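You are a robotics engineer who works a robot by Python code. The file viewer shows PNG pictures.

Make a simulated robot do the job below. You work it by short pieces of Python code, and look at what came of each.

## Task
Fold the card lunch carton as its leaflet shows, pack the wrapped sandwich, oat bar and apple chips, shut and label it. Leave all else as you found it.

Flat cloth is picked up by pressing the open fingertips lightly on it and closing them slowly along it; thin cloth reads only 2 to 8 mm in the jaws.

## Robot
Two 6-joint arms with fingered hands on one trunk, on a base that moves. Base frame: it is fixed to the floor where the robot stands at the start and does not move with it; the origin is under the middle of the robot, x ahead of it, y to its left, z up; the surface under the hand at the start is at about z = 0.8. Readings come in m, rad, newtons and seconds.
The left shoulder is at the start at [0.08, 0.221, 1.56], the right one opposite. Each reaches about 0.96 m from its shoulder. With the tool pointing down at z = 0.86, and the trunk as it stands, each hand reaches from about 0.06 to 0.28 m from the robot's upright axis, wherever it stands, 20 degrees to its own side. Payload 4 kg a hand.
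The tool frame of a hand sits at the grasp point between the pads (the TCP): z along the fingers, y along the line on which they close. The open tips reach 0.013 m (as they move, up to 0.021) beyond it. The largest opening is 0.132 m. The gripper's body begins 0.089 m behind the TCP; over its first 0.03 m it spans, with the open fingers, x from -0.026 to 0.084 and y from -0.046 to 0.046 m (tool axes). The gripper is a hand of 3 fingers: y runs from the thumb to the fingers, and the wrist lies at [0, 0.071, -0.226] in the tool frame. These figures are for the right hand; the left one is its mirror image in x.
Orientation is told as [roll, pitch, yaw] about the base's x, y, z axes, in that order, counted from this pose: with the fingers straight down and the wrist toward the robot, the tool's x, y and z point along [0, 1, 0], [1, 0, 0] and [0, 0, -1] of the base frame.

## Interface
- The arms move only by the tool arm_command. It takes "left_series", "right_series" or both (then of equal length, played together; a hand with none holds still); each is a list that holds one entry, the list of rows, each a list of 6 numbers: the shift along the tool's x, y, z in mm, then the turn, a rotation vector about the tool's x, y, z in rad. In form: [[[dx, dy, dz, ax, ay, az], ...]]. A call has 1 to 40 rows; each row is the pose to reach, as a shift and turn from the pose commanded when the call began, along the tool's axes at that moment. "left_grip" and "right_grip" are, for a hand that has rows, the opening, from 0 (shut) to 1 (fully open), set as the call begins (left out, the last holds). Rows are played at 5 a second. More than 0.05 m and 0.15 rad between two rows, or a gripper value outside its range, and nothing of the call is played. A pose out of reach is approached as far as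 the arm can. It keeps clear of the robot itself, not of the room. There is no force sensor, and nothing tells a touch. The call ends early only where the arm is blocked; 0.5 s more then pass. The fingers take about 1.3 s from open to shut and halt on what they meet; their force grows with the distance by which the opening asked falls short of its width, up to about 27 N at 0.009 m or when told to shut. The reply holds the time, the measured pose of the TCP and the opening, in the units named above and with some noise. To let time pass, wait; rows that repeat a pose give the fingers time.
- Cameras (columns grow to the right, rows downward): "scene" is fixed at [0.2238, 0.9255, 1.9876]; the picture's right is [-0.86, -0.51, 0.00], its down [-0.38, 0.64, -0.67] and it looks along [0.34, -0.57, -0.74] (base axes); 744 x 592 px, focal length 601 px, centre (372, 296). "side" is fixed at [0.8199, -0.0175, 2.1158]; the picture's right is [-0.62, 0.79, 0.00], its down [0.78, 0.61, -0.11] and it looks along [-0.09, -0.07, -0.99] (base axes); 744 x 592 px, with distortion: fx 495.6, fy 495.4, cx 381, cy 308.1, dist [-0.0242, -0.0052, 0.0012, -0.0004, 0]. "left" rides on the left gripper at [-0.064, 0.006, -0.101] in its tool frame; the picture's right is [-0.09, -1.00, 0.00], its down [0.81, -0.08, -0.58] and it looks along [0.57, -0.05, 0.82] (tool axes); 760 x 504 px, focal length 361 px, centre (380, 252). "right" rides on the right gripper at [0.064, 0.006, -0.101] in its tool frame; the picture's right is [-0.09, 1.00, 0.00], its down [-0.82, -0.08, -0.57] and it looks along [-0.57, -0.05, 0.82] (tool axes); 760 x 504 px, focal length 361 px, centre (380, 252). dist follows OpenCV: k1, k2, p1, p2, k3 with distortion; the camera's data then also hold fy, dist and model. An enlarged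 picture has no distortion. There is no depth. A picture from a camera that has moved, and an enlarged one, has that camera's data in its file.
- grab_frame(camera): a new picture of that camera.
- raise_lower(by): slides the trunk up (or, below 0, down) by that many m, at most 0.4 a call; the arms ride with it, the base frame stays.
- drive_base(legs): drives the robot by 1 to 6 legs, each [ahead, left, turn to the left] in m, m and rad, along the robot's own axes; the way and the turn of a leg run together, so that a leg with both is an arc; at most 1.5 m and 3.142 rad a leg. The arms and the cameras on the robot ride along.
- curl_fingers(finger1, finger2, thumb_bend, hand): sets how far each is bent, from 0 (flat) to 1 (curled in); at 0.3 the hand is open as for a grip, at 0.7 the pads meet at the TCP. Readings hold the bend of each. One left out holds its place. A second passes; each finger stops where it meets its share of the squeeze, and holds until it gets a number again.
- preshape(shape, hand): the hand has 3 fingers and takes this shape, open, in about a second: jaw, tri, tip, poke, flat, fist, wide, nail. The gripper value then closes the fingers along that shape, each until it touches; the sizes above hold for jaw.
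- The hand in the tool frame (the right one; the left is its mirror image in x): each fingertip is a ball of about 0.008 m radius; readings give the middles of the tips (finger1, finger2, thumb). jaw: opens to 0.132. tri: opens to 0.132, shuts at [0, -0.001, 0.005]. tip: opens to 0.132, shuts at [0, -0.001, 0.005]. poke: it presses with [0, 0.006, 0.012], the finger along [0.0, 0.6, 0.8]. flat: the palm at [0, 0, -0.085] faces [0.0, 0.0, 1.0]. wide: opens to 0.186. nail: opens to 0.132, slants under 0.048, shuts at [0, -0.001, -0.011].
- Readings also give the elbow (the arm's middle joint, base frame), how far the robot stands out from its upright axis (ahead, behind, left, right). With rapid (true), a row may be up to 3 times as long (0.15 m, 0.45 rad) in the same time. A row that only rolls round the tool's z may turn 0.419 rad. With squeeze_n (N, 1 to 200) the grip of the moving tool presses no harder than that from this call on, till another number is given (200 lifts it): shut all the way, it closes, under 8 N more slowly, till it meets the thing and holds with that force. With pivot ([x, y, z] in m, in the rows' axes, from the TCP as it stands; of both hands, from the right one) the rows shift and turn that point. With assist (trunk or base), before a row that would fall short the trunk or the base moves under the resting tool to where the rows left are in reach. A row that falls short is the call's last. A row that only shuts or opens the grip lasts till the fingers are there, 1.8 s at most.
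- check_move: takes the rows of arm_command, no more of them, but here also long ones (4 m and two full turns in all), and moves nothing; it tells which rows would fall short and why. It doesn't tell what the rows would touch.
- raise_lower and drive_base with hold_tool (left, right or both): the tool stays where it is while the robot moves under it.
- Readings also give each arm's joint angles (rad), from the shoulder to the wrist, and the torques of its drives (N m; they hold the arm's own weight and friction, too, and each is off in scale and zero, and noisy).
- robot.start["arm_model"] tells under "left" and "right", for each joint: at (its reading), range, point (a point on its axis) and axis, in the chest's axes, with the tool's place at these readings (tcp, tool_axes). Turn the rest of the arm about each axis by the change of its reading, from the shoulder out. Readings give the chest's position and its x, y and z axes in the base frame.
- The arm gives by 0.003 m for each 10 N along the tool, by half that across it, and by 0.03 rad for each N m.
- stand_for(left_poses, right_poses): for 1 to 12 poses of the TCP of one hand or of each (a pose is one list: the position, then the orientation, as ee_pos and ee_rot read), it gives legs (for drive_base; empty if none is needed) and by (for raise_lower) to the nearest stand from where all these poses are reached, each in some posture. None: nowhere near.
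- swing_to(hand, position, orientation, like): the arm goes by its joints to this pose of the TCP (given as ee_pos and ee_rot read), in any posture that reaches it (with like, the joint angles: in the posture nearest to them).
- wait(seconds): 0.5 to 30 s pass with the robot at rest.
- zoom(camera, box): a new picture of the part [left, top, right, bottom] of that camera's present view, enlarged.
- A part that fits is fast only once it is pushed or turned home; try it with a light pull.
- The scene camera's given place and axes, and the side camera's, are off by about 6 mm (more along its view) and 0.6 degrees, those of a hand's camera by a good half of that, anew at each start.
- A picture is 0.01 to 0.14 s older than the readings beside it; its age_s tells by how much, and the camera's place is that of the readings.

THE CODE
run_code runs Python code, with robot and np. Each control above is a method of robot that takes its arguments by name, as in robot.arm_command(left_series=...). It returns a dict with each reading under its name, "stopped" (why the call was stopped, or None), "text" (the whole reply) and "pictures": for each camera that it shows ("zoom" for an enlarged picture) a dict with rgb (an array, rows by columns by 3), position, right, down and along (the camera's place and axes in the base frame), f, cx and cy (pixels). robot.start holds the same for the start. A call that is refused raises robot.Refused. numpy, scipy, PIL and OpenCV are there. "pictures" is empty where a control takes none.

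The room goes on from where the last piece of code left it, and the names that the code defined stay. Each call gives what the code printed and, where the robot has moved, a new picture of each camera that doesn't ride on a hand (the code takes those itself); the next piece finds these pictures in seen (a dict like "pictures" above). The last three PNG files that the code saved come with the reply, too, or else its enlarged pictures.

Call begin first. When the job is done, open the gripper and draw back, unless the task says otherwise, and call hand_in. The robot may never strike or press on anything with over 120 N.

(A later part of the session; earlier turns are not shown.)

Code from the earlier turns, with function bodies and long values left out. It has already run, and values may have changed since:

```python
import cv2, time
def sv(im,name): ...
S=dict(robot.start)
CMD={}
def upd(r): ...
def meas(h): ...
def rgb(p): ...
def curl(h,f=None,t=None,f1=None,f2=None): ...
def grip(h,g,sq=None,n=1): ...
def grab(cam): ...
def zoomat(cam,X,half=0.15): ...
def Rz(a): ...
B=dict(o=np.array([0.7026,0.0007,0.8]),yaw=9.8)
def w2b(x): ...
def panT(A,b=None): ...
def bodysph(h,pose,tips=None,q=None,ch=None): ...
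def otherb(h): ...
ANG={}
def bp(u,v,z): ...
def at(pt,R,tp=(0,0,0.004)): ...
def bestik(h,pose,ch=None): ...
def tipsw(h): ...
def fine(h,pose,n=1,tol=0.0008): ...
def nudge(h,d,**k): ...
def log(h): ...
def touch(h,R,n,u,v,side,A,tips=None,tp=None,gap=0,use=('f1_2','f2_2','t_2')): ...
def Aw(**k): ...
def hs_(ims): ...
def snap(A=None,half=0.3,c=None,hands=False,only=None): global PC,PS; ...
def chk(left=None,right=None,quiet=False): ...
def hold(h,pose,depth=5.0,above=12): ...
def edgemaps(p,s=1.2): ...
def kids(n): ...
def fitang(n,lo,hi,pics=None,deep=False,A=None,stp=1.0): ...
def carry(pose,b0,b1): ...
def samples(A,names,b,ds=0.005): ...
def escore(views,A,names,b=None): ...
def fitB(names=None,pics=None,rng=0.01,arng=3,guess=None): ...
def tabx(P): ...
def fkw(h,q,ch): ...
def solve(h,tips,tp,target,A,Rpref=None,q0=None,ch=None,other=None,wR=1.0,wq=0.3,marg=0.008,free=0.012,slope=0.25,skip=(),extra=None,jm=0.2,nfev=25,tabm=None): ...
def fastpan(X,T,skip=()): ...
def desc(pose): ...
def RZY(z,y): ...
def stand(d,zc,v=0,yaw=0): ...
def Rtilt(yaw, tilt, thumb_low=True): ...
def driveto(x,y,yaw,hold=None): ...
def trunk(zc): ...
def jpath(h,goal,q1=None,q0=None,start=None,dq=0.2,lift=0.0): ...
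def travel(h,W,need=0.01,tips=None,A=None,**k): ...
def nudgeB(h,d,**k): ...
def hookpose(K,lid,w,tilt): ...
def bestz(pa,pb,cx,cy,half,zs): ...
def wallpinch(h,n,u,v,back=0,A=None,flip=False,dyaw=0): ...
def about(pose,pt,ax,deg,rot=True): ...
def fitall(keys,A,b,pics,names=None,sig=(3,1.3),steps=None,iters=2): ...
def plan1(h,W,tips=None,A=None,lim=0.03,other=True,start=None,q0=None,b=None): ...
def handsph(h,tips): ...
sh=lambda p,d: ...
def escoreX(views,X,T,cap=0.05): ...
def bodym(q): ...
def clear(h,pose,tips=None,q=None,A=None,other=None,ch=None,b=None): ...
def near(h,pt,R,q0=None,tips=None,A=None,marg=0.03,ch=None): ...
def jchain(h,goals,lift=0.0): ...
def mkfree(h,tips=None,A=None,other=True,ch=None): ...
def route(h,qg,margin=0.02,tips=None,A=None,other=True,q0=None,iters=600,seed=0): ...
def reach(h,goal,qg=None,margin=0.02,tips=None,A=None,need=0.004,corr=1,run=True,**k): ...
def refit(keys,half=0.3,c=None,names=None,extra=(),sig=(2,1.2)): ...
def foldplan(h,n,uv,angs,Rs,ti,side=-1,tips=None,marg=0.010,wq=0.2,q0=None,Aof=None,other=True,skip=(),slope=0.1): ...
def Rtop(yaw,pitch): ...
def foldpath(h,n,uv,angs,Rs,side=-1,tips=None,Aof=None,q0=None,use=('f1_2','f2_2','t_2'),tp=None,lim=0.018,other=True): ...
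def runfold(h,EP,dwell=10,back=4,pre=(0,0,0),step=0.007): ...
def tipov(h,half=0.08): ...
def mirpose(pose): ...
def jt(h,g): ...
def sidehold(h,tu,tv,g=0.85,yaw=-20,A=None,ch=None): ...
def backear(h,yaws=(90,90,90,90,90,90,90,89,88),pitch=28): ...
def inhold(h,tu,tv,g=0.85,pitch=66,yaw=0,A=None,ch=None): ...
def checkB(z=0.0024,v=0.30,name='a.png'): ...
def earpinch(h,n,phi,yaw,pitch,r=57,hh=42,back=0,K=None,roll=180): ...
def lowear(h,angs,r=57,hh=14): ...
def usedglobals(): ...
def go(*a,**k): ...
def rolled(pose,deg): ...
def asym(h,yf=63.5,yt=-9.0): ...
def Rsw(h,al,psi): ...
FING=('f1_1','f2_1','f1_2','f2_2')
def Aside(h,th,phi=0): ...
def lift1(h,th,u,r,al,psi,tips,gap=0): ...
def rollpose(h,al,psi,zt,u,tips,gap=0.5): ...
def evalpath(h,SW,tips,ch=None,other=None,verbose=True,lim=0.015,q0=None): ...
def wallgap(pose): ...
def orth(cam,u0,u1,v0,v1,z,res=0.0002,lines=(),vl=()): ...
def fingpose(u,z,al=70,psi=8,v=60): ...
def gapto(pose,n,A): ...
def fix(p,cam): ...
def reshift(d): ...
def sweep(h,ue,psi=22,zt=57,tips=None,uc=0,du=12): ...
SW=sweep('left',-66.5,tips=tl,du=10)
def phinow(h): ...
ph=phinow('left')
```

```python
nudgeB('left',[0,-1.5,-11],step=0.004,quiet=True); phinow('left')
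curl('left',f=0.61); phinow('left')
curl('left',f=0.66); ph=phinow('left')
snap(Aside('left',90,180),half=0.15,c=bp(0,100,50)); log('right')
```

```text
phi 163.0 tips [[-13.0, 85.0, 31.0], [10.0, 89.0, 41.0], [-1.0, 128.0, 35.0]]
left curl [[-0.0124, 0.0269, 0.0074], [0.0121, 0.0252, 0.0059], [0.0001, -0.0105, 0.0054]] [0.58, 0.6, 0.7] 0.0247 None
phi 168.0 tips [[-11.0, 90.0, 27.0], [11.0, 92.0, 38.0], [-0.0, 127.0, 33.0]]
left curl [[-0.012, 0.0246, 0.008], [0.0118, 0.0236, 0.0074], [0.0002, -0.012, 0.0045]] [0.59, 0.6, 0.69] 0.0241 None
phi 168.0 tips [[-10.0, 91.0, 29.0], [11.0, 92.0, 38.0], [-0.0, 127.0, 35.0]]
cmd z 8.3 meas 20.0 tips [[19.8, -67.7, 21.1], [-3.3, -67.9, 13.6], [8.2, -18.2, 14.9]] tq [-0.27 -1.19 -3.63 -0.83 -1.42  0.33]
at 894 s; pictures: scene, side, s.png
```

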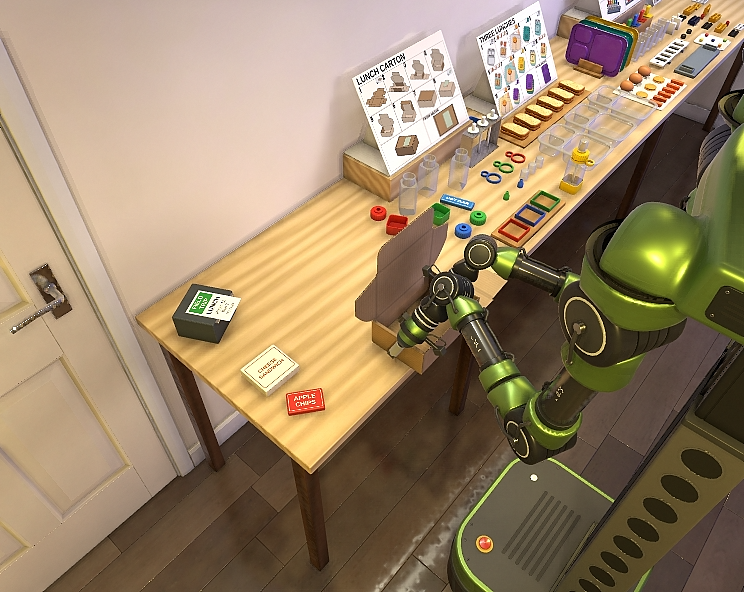

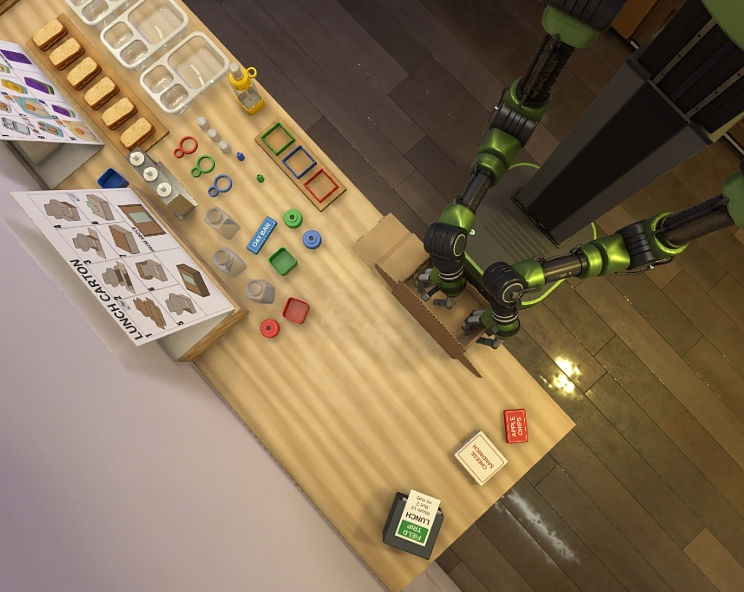

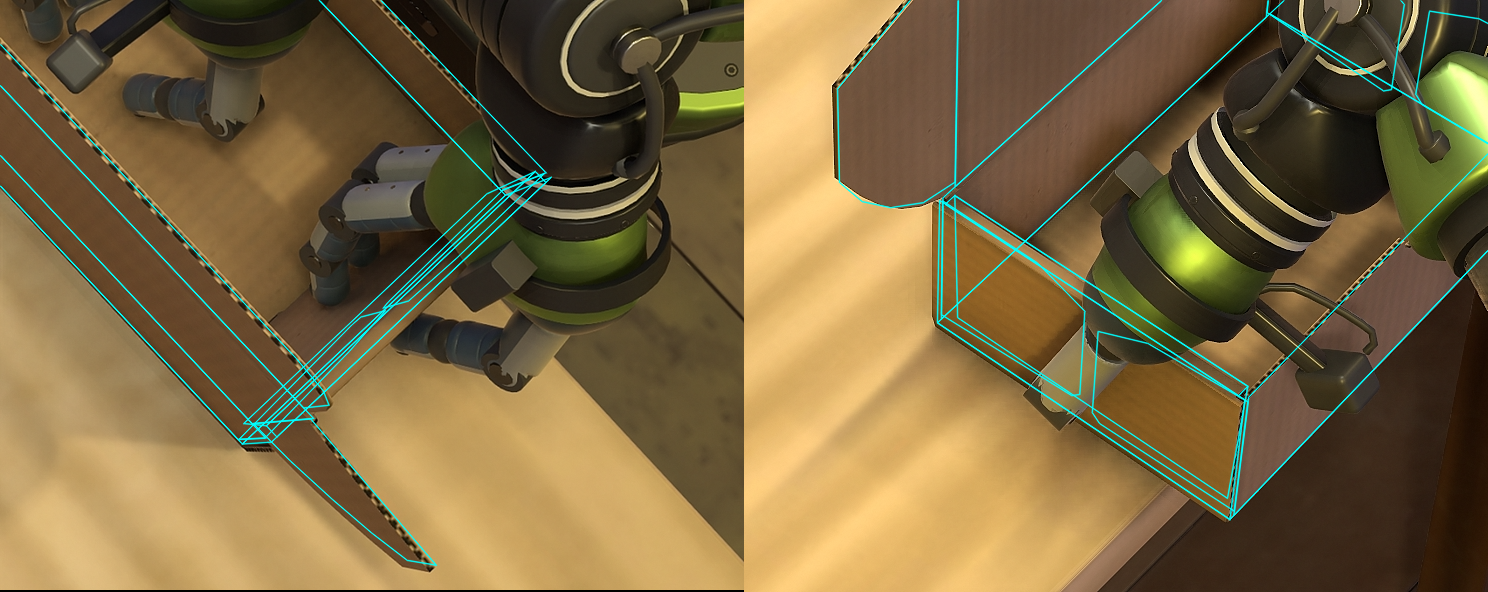

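```python
pr=grab('right'); pl=grab('left')
sv(hs_([rgb(pr),rgb(pl)]),'b.png')
ims=[orth('side',-90,90,60,140,2.4,0.0002,lines=(-77,77),vl=(111.6,117.3)),orth('side',-90,90,60,140,82,0.0002,lines=(-77,77),vl=(111.3,117.3)),orth('scene',-90,90,60,140,82,0.0002,lines=(-77,77),vl=(111.3,117.3))]
sv(hs_(ims),'a.png'); print(S['left_bend'], S['left_joint torques'] if 'left_joint torques' in S else S.keys())
```

```text
[0.59, 0.6, 0.69] [2.93, 3.89, -0.03, 3.58, -1.73, -0.7, 0.12]
at 894 s; pictures: b.png, a.png
```

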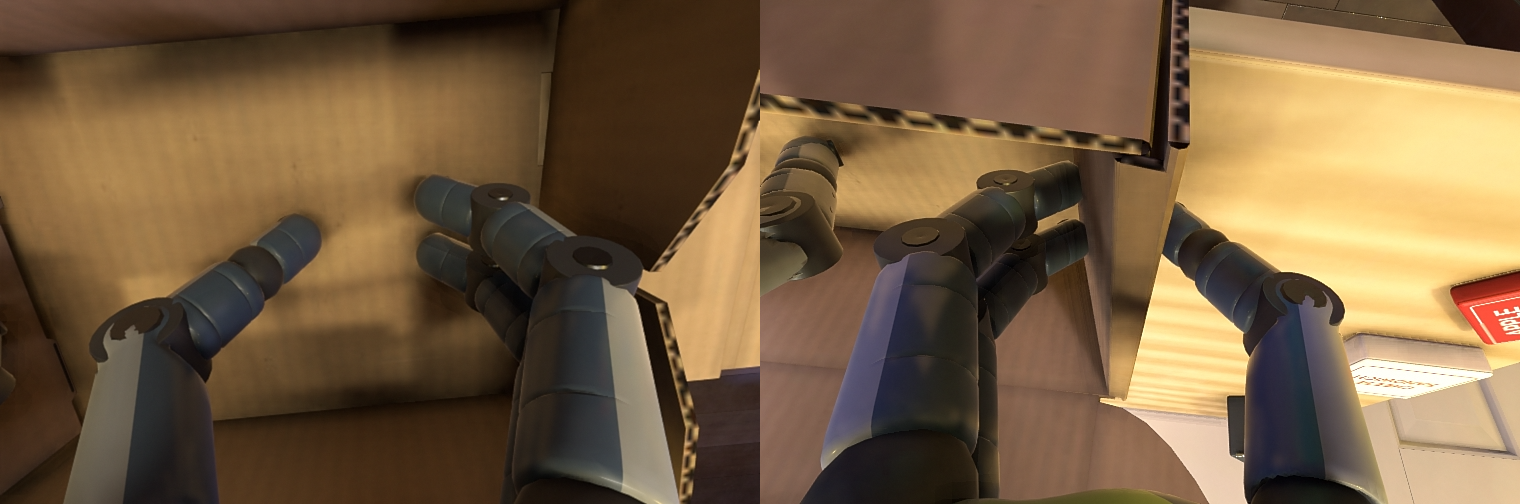

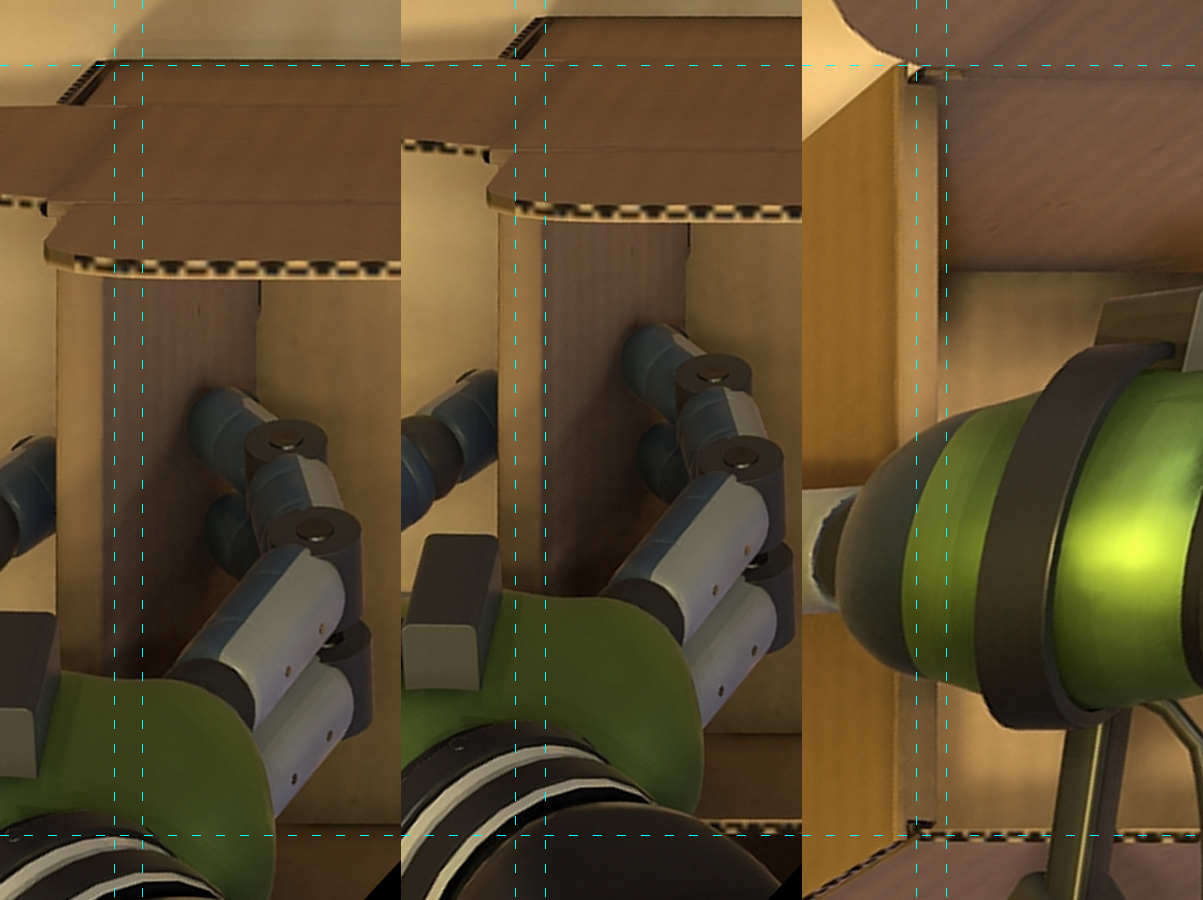

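```python
curl('left',f=0.8); phinow('left'); upd(robot.wait(seconds=1.0)); print(S['left_fingertips'],S['left_bend'],S['left_grip_width']); log('right')
ims=[orth('side',-90,90,60,140,2.4,0.0002,lines=(-77,77),vl=(111.6,117.3)),orth('side',-90,90,60,140,82,0.0002,lines=(-77,77),vl=(111.3,117.3)),orth('scene',-90,90,60,140,82,0.0002,lines=(-77,77),vl=(111.3,117.3))]
sv(hs_(ims),'a.png')
```

```text
left curl [[-0.0123, 0.0255, 0.0084], [0.0124, 0.0242, 0.0084], [-0.0002, -0.0096, 0.003]] [0.58, 0.6, 0.7] 0.023 None
phi 168.0 tips [[-11.0, 90.0, 28.0], [12.0, 91.0, 37.0], [-1.0, 125.0, 36.0]]
[[-0.0123, 0.0255, 0.0084], [0.0124, 0.0242, 0.0084], [-0.0002, -0.0096, 0.003]] [0.58, 0.6, 0.7] 0.023
cmd z 8.3 meas 19.5 tips [[20.0, -67.5, 20.6], [-3.1, -67.8, 13.5], [8.4, -18.0, 14.4]] tq [-0.33 -0.89 -2.54 -0.6  -1.15  0.26]
at 896 s; pictures: scene, side, a.png
```

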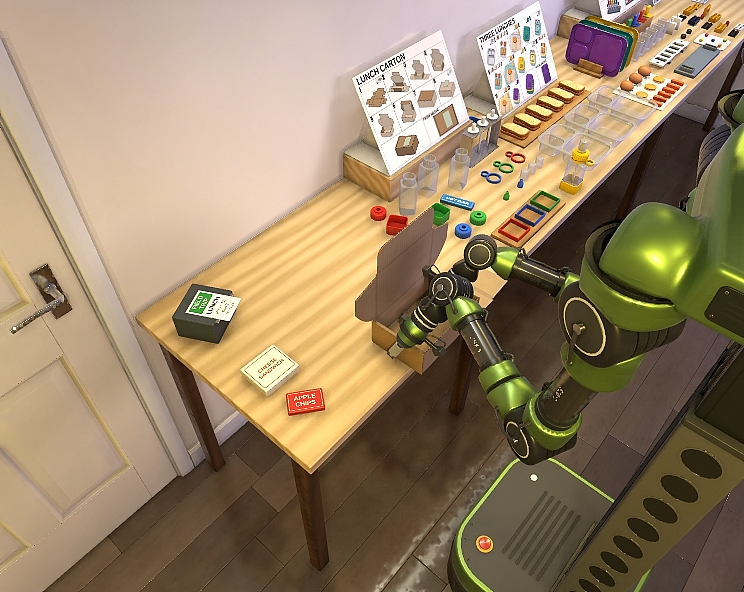

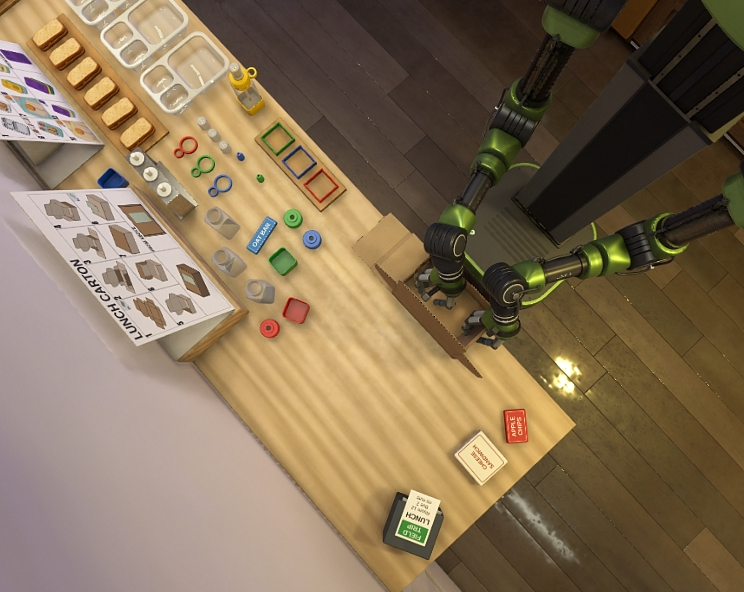

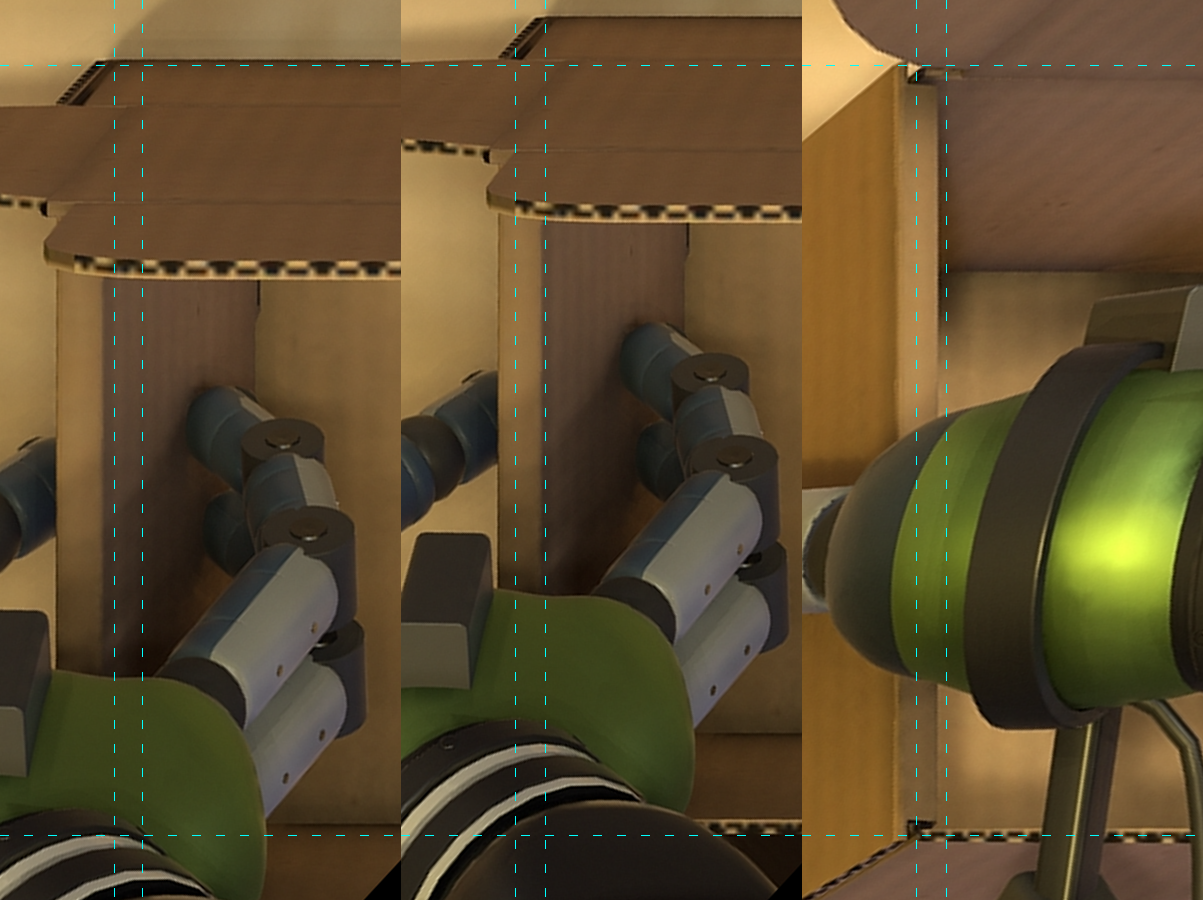

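```python
uax=Rz(B['yaw'])[:,0]
def tiltup(h,deg):
    s=1 if h=='left' else -1
    th=CMD[h][0]+CMD[h][1]@np.array(S[h+'_fingertips'][2])
    p=about(CMD[h],th,uax,-s*deg)
    f0=CMD[h][0]+CMD[h][1]@np.array(S[h+'_fingertips'][0]); f1=p[0]+p[1]@np.array(S[h+'_fingertips'][0]); print('finger dz',(f1-f0)*1000)
    return p
p=tiltup('left',6)
go(left=p,ang=0.02,step=0.003); upd(robot.wait(seconds=1.0)); print(S['left_fingertips'],S['left_bend'],S['left_grip_width']); phinow('left'); log('right')
ims=[orth('side',-90,90,60,140,2.4,0.0002,lines=(-77,77),vl=(111.6,117.3)),orth('side',-90,90,60,140,82,0.0002,lines=(-77,77),vl=(111.3,117.3)),orth('scene',-90,90,60,140,82,0.0002,lines=(-77,77),vl=(111.3,117.3))]
sv(hs_(ims),'a.png')
```

```text
finger dz [-0.10602804 -0.66612712  3.74703036]
left p [0.6169 0.1404 0.8401] rpy [ 22.1  -8.1 -99.1] err mm [-1.3  0.   0.2] deg [-0.2 -0.1 -0.1] w 0.0206 fingers q [-0.39 -0.01  1.8  -0.66 -1.7  -1.12]
[[-0.0121, 0.0245, 0.0078], [0.0121, 0.0225, 0.0073], [0.0004, -0.0091, 0.0042]] [0.59, 0.6, 0.71] 0.0202
phi 172.0 tips [[-12.0, 92.0, 32.0], [11.0, 95.0, 41.0], [-1.0, 126.0, 35.0]]
cmd z 8.3 meas 20.1 tips [[20.6, -68.9, 21.2], [-1.9, -70.1, 13.6], [9.5, -18.5, 14.9]] tq [-1.21 -0.23 -3.69 -0.66 -1.27  0.31]
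at 899 s; pictures: scene, side, a.png
```

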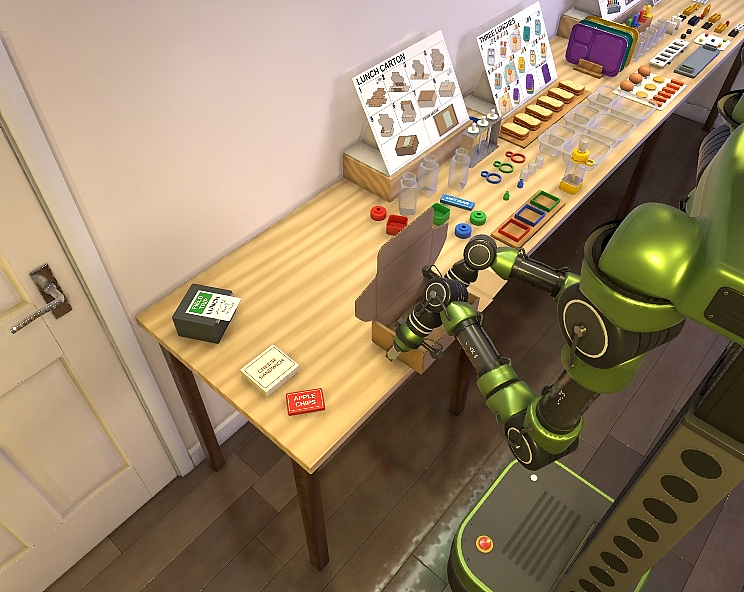

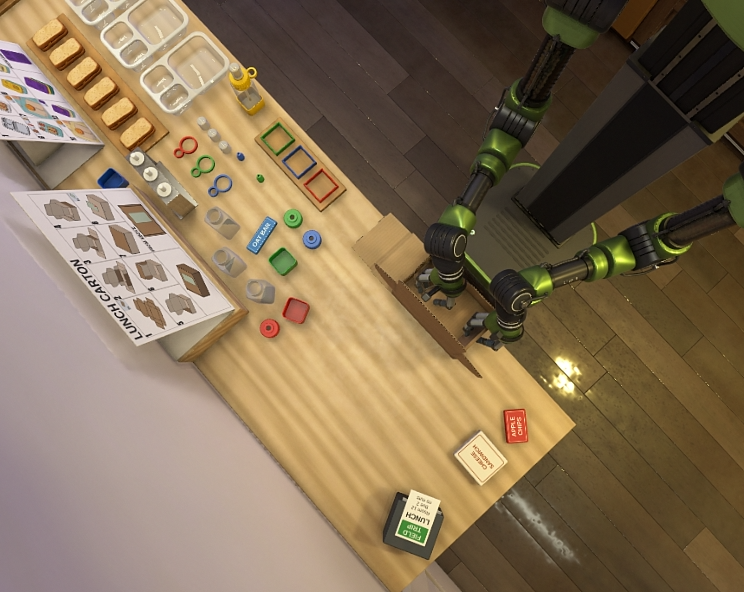

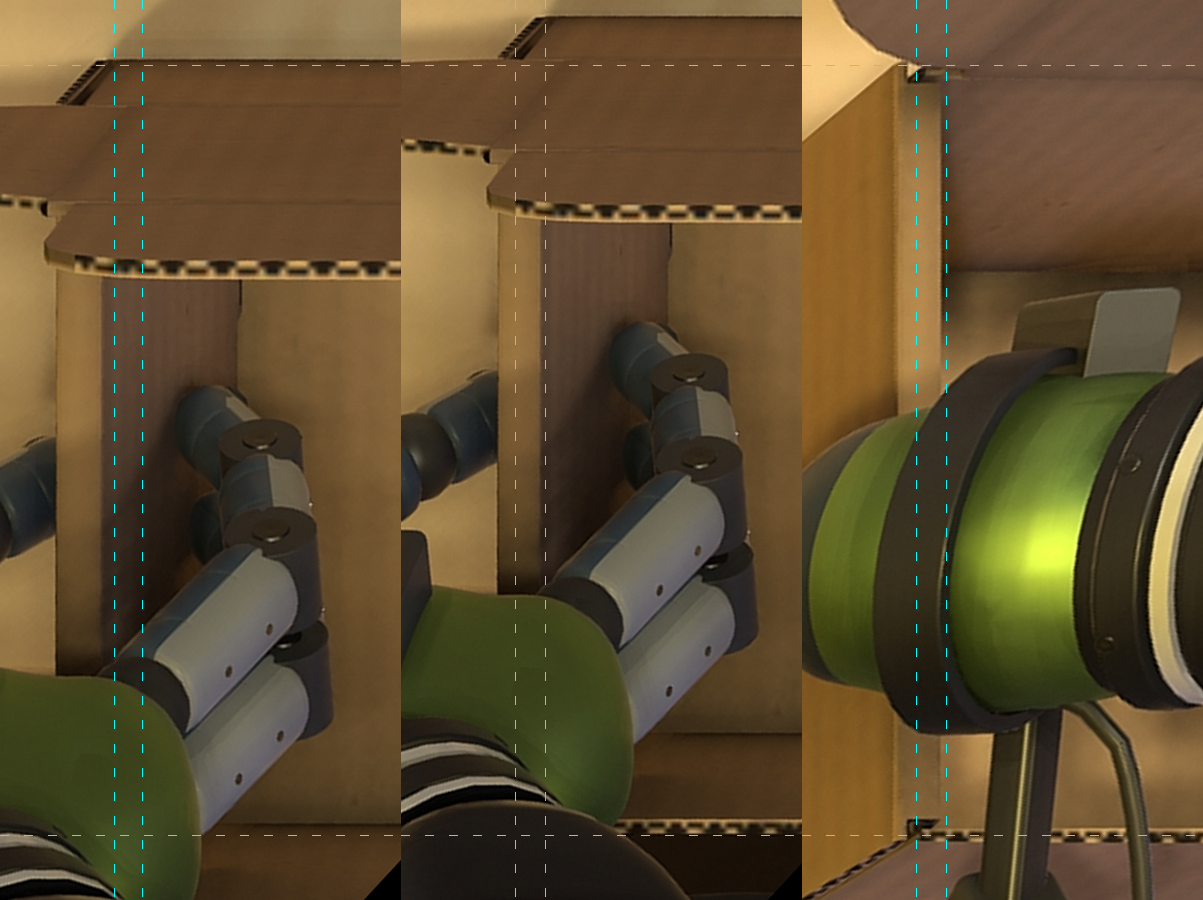

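```python
def look(h):
    s=1 if h=='left' else -1; a,b=(60,140) if s>0 else (-140,-60)
    ims=[orth('side',-90,90,a,b,2.4,0.0002,lines=(-77,77),vl=(s*111.6,s*117.3)),orth('side',-90,90,a,b,82,0.0002,lines=(-77,77),vl=(s*111.3,s*117.3)),orth('scene',-90,90,a,b,82,0.0002,lines=(-77,77),vl=(s*111.3,s*117.3))]
    sv(hs_(ims),'a.png')
for i in range(2):
    p=tiltup('left',6)
    go(left=p,ang=0.02,step=0.003,quiet=True); upd(robot.wait(seconds=0.5)); print(S['left_fingertips'],S['left_bend'],S['left_grip_width']); phinow('left')
log('right'); look('left')
```

```text
finger dz [-0.02405358 -0.15111794  3.61254656]
[[-0.0122, 0.018, 0.009], [0.0117, 0.0182, 0.0084], [0.0005, -0.013, 0.004]] [0.63, 0.63, 0.68] 0.0181
phi 175.0 tips [[-12.0, 96.0, 31.0], [10.0, 98.0, 40.0], [-2.0, 128.0, 33.0]]
finger dz [1.32530005e-03 8.32627196e-03 3.39051359e+00]
[[-0.012, 0.0187, 0.0106], [0.0124, 0.0204, 0.0078], [0.0, -0.0095, 0.0033]] [0.62, 0.62, 0.68] 0.0171
phi 177.0 tips [[-10.0, 97.0, 33.0], [11.0, 99.0, 44.0], [-2.0, 127.0, 34.0]]
cmd z 8.3 meas 19.9 tips [[20.5, -67.6, 20.9], [-1.9, -67.1, 13.8], [8.9, -18.7, 14.7]] tq [-1.26 -0.78 -3.11 -0.76 -1.08  0.22]
at 903 s; pictures: scene, side, a.png
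```

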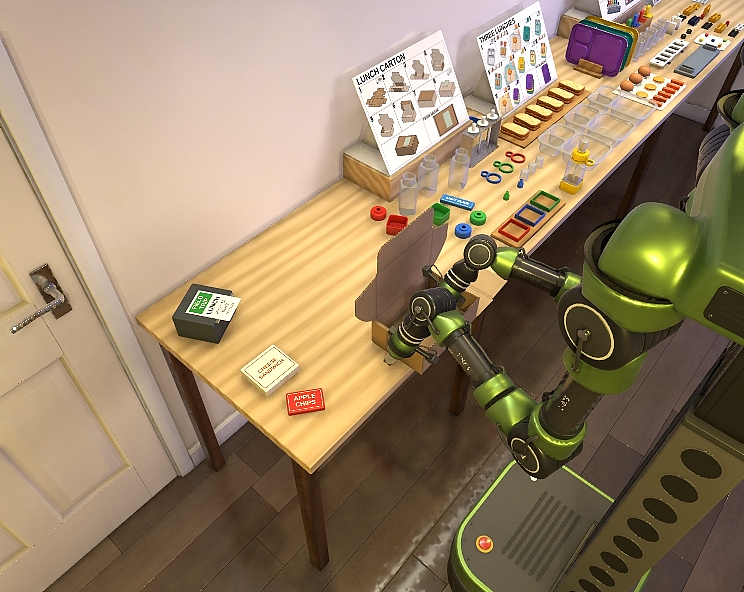

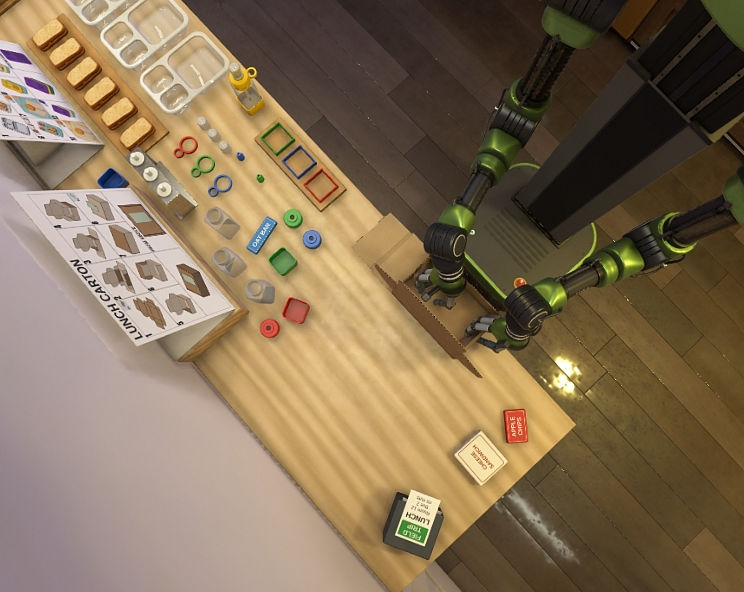

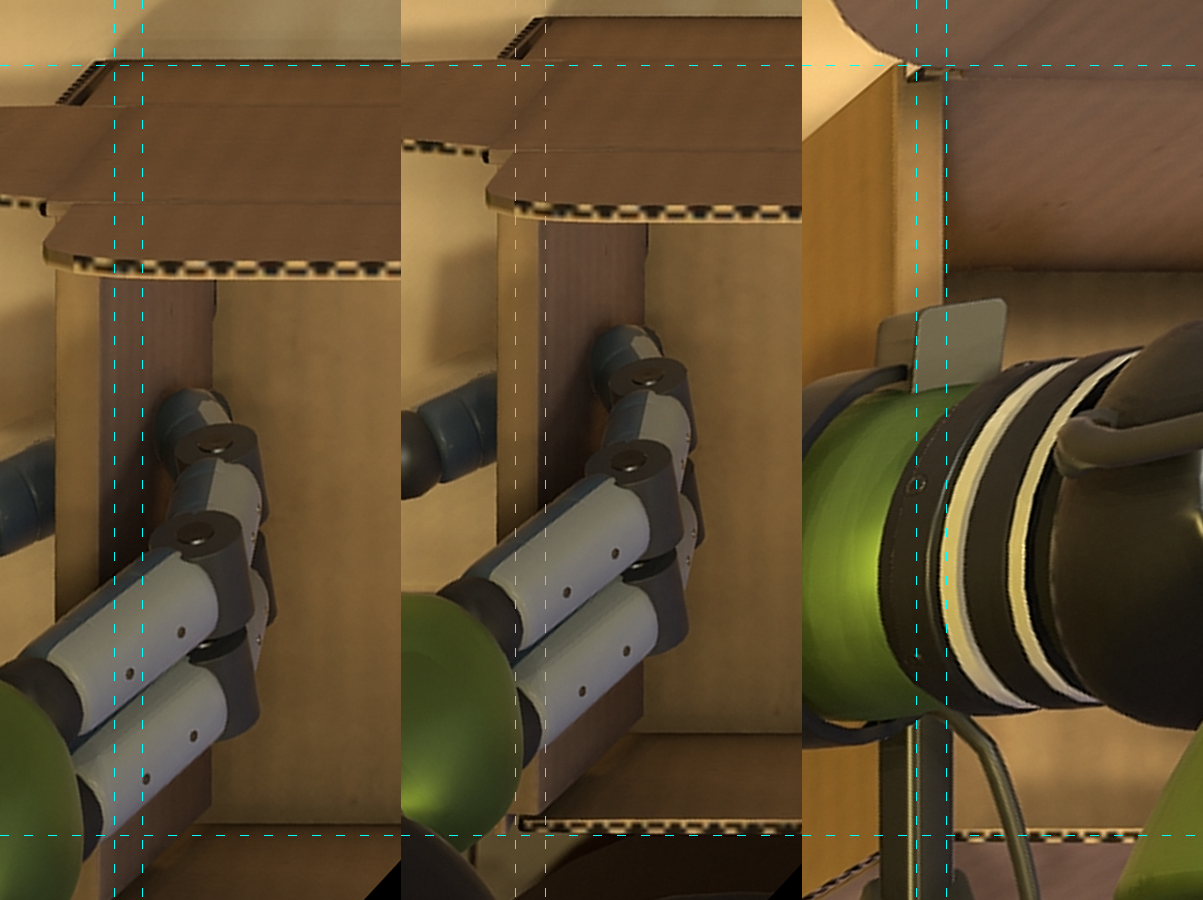

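```python
curl('left',f=0.555)
tl2=asym('left',32)
p=at(bp(0,128.5,19),Rsw('left',86,15),tl2[2])
plan1('left',[p],tl2,Aside('left',90,172))
look('left')
```

```text
left curl [[-0.0118, 0.0284, 0.0092], [0.0123, 0.0312, 0.0073], [-0.0004, -0.0103, 0.0014]] [0.56, 0.55, 0.66] 0.0272 None
l e0 m0.25 dq0.06 [-0.4  0.1  1.7 -0.7 -1.8 -1.2] SL:0(t_2) eFL:2(t_2) iL:6(f1_2) eKL:6(t_2) base:7(f1_2) table:10(f1_2) F:12(cam) pL:12(cam)
at 905 s; pictures: scene, side, a.png
```

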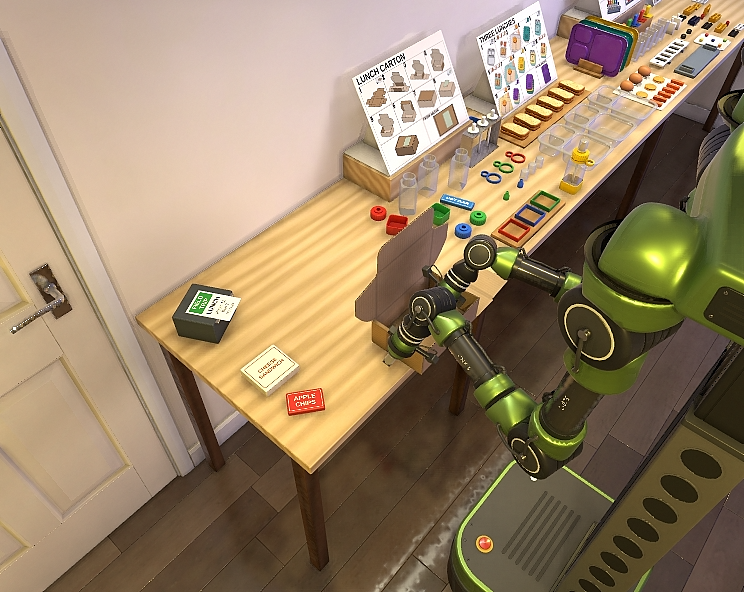

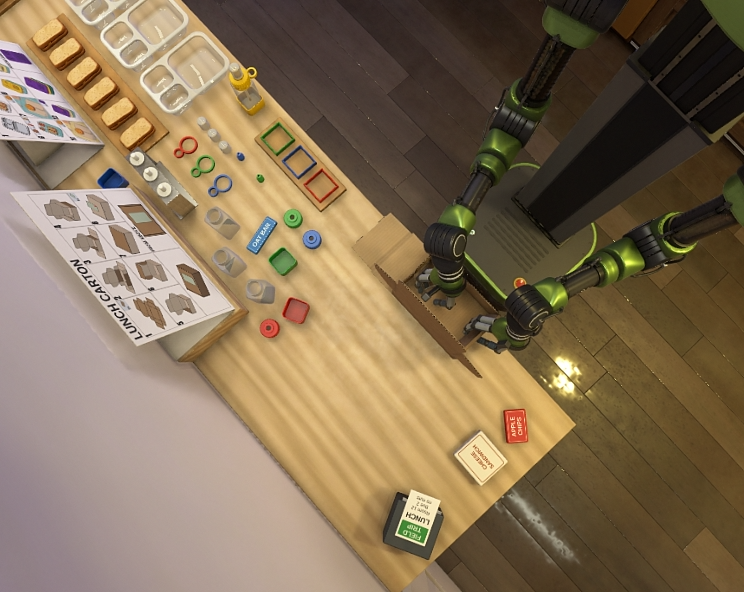

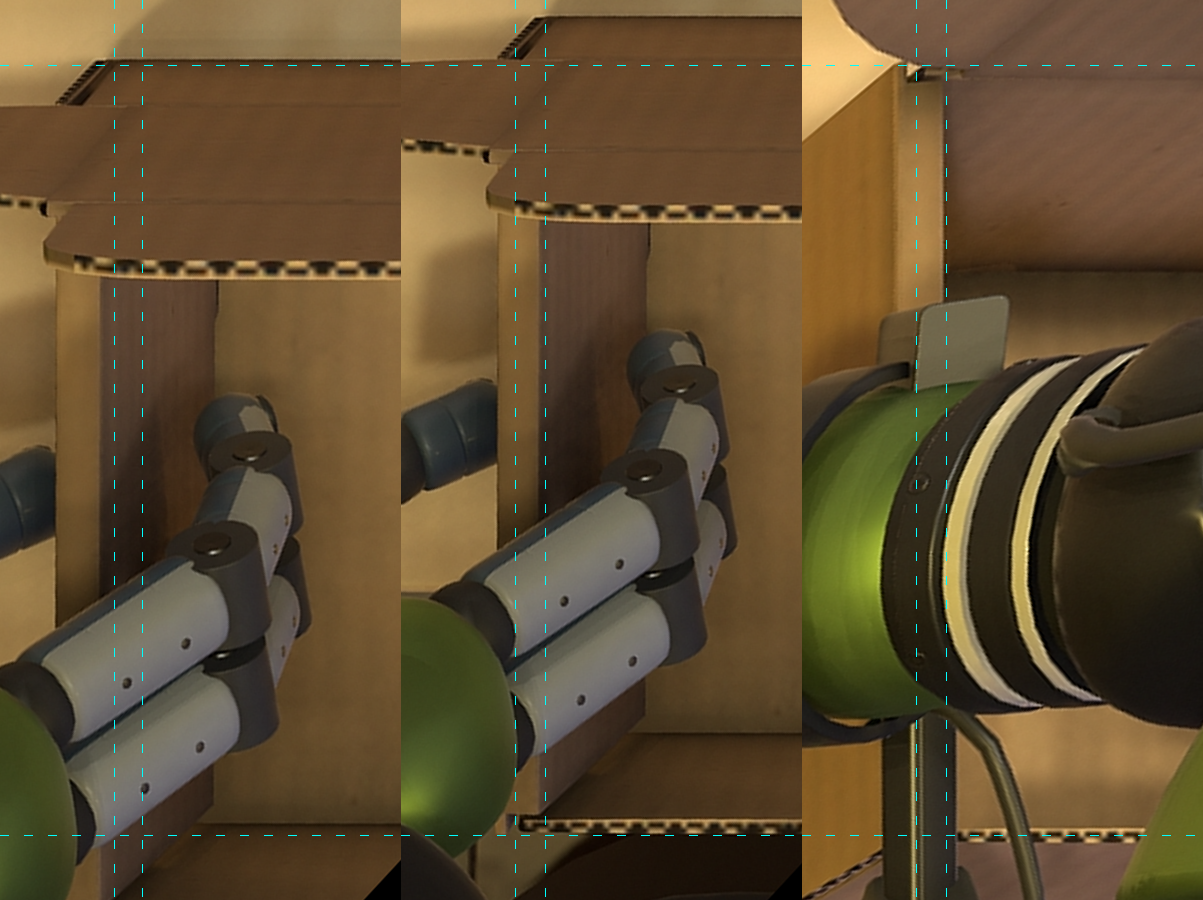

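```python
curl('left',f=0.555,t=0.64)
p=(bp(0,116,21),Rsw('left',86,15))
go(left=p,step=0.004,ang=0.05); phinow('left')
grip('left',0,200); upd(robot.wait(seconds=1.0)); print(S['left_fingertips'],S['left_bend'],S['left_grip_width']); phinow('left')
log('right'); look('left')
```

```text
left curl [[-0.0131, 0.0317, 0.005], [0.0123, 0.0327, 0.006], [0.0001, -0.019, 0.0036]] [0.55, 0.55, 0.64] 0.0373 None
left p [0.6187 0.1379 0.8193] rpy [ 15.   -4.1 -99.1] err mm [-1.2 -0.1 -1.7] deg [-0.1  0.1 -0. ] w 0.0375 fingers q [-0.4   0.08  1.67 -0.68 -1.76 -1.18]
phi 165.0 tips [[-13.0, 84.0, 13.0], [12.0, 83.0, 19.0], [-0.0, 134.0, 15.0]]
left grip 0 [[-0.0121, 0.0148, 0.0025], [0.0122, 0.0148, 0.0035], [0.0002, -0.0058, 0.0016]] [0.67, 0.67, 0.75] 0.0143 None
[[-0.0121, 0.0148, 0.0025], [0.0122, 0.0148, 0.0035], [0.0002, -0.0058, 0.0016]] [0.67, 0.67, 0.75] 0.0142
phi 181.0 tips [[-12.0, 103.0, 13.0], [11.0, 103.0, 18.0], [-1.0, 123.0, 16.0]]
cmd z 8.3 meas 20.8 tips [[20.1, -67.1, 21.9], [-3.2, -67.7, 14.2], [8.3, -20.0, 14.7]] tq [-1.57 -1.81 -3.31 -0.43 -1.05  0.19]
at 910 s; pictures: scene, side, a.png
```

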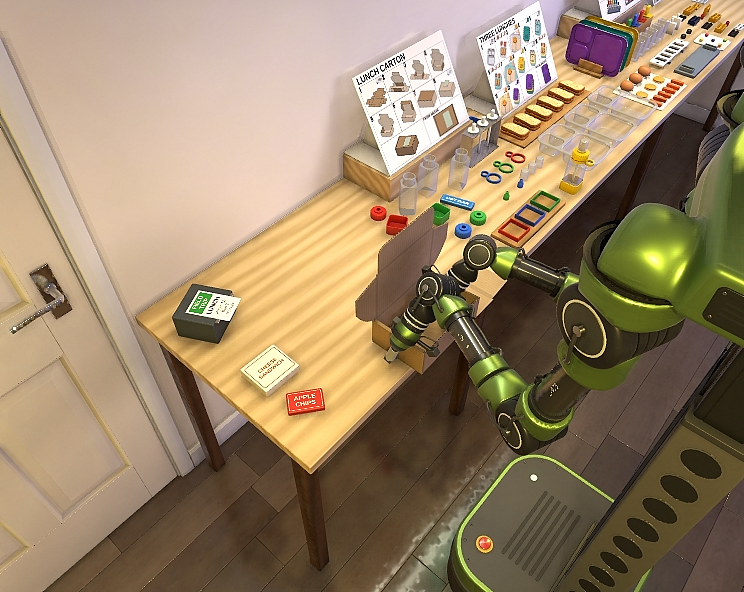

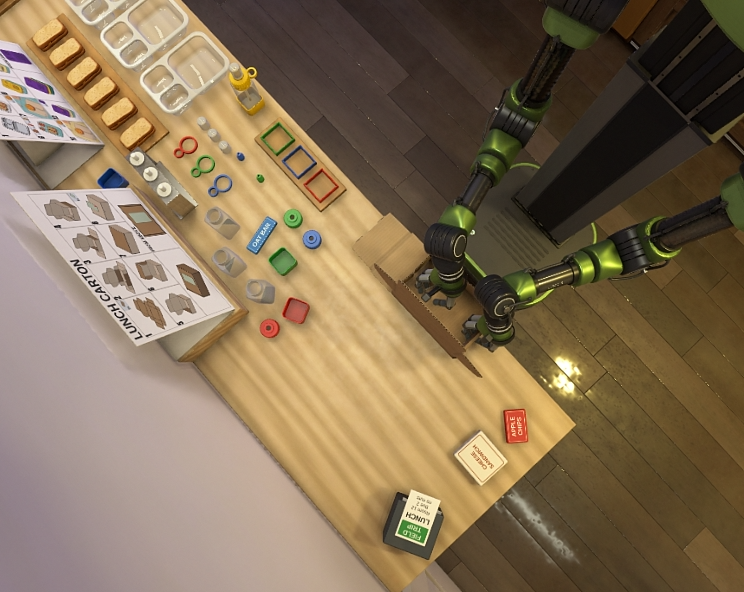

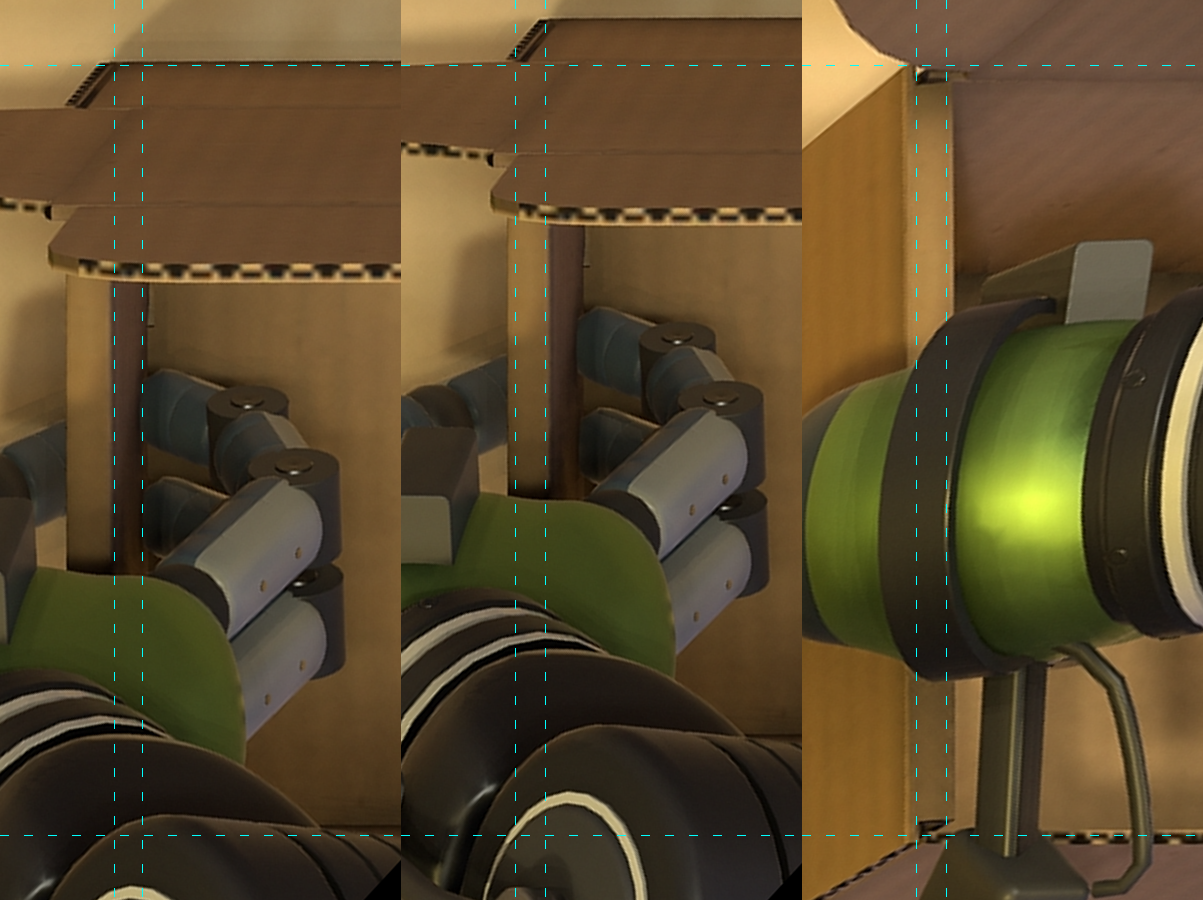

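```python
upd(robot.wait(seconds=2))
grip('left',0.3)
ANG.update(SL=90,pL=90,iL=90)
B['o']=B['o']+Rz(B['yaw'])@np.array([0,-0.0008,0])
go(left=[(bp(-5,118,110),Rsw('left',80,20)),(bp(-110,190,130),Rsw('left',50,20))],step=0.015)
look('left')
p_=zoomat('side',bp(0,105,20),0.07); pr=grab('right')
sv(hs_([rgb(p_),cv2.resize(rgb(pr),(893,592))]),'b.png')
```

```text
left grip 0.3 [[-0.0112, 0.0285, 0.005], [0.0116, 0.0281, 0.0049], [0.0007, -0.0294, 0.0041]] [0.58, 0.58, 0.58] 0.0398 None
left p [0.5213 0.2266 0.9295] rpy [ 20.1 -40.  -99.3] err mm [-1.5 -1.  -0.5] deg [ 0.  -0.  -0.2] w 0.0395 jaw q [ 0.2  -0.3   2.33  0.02 -1.76 -1.52]
at 917 s; pictures: scene, side, a.png, b.png
```

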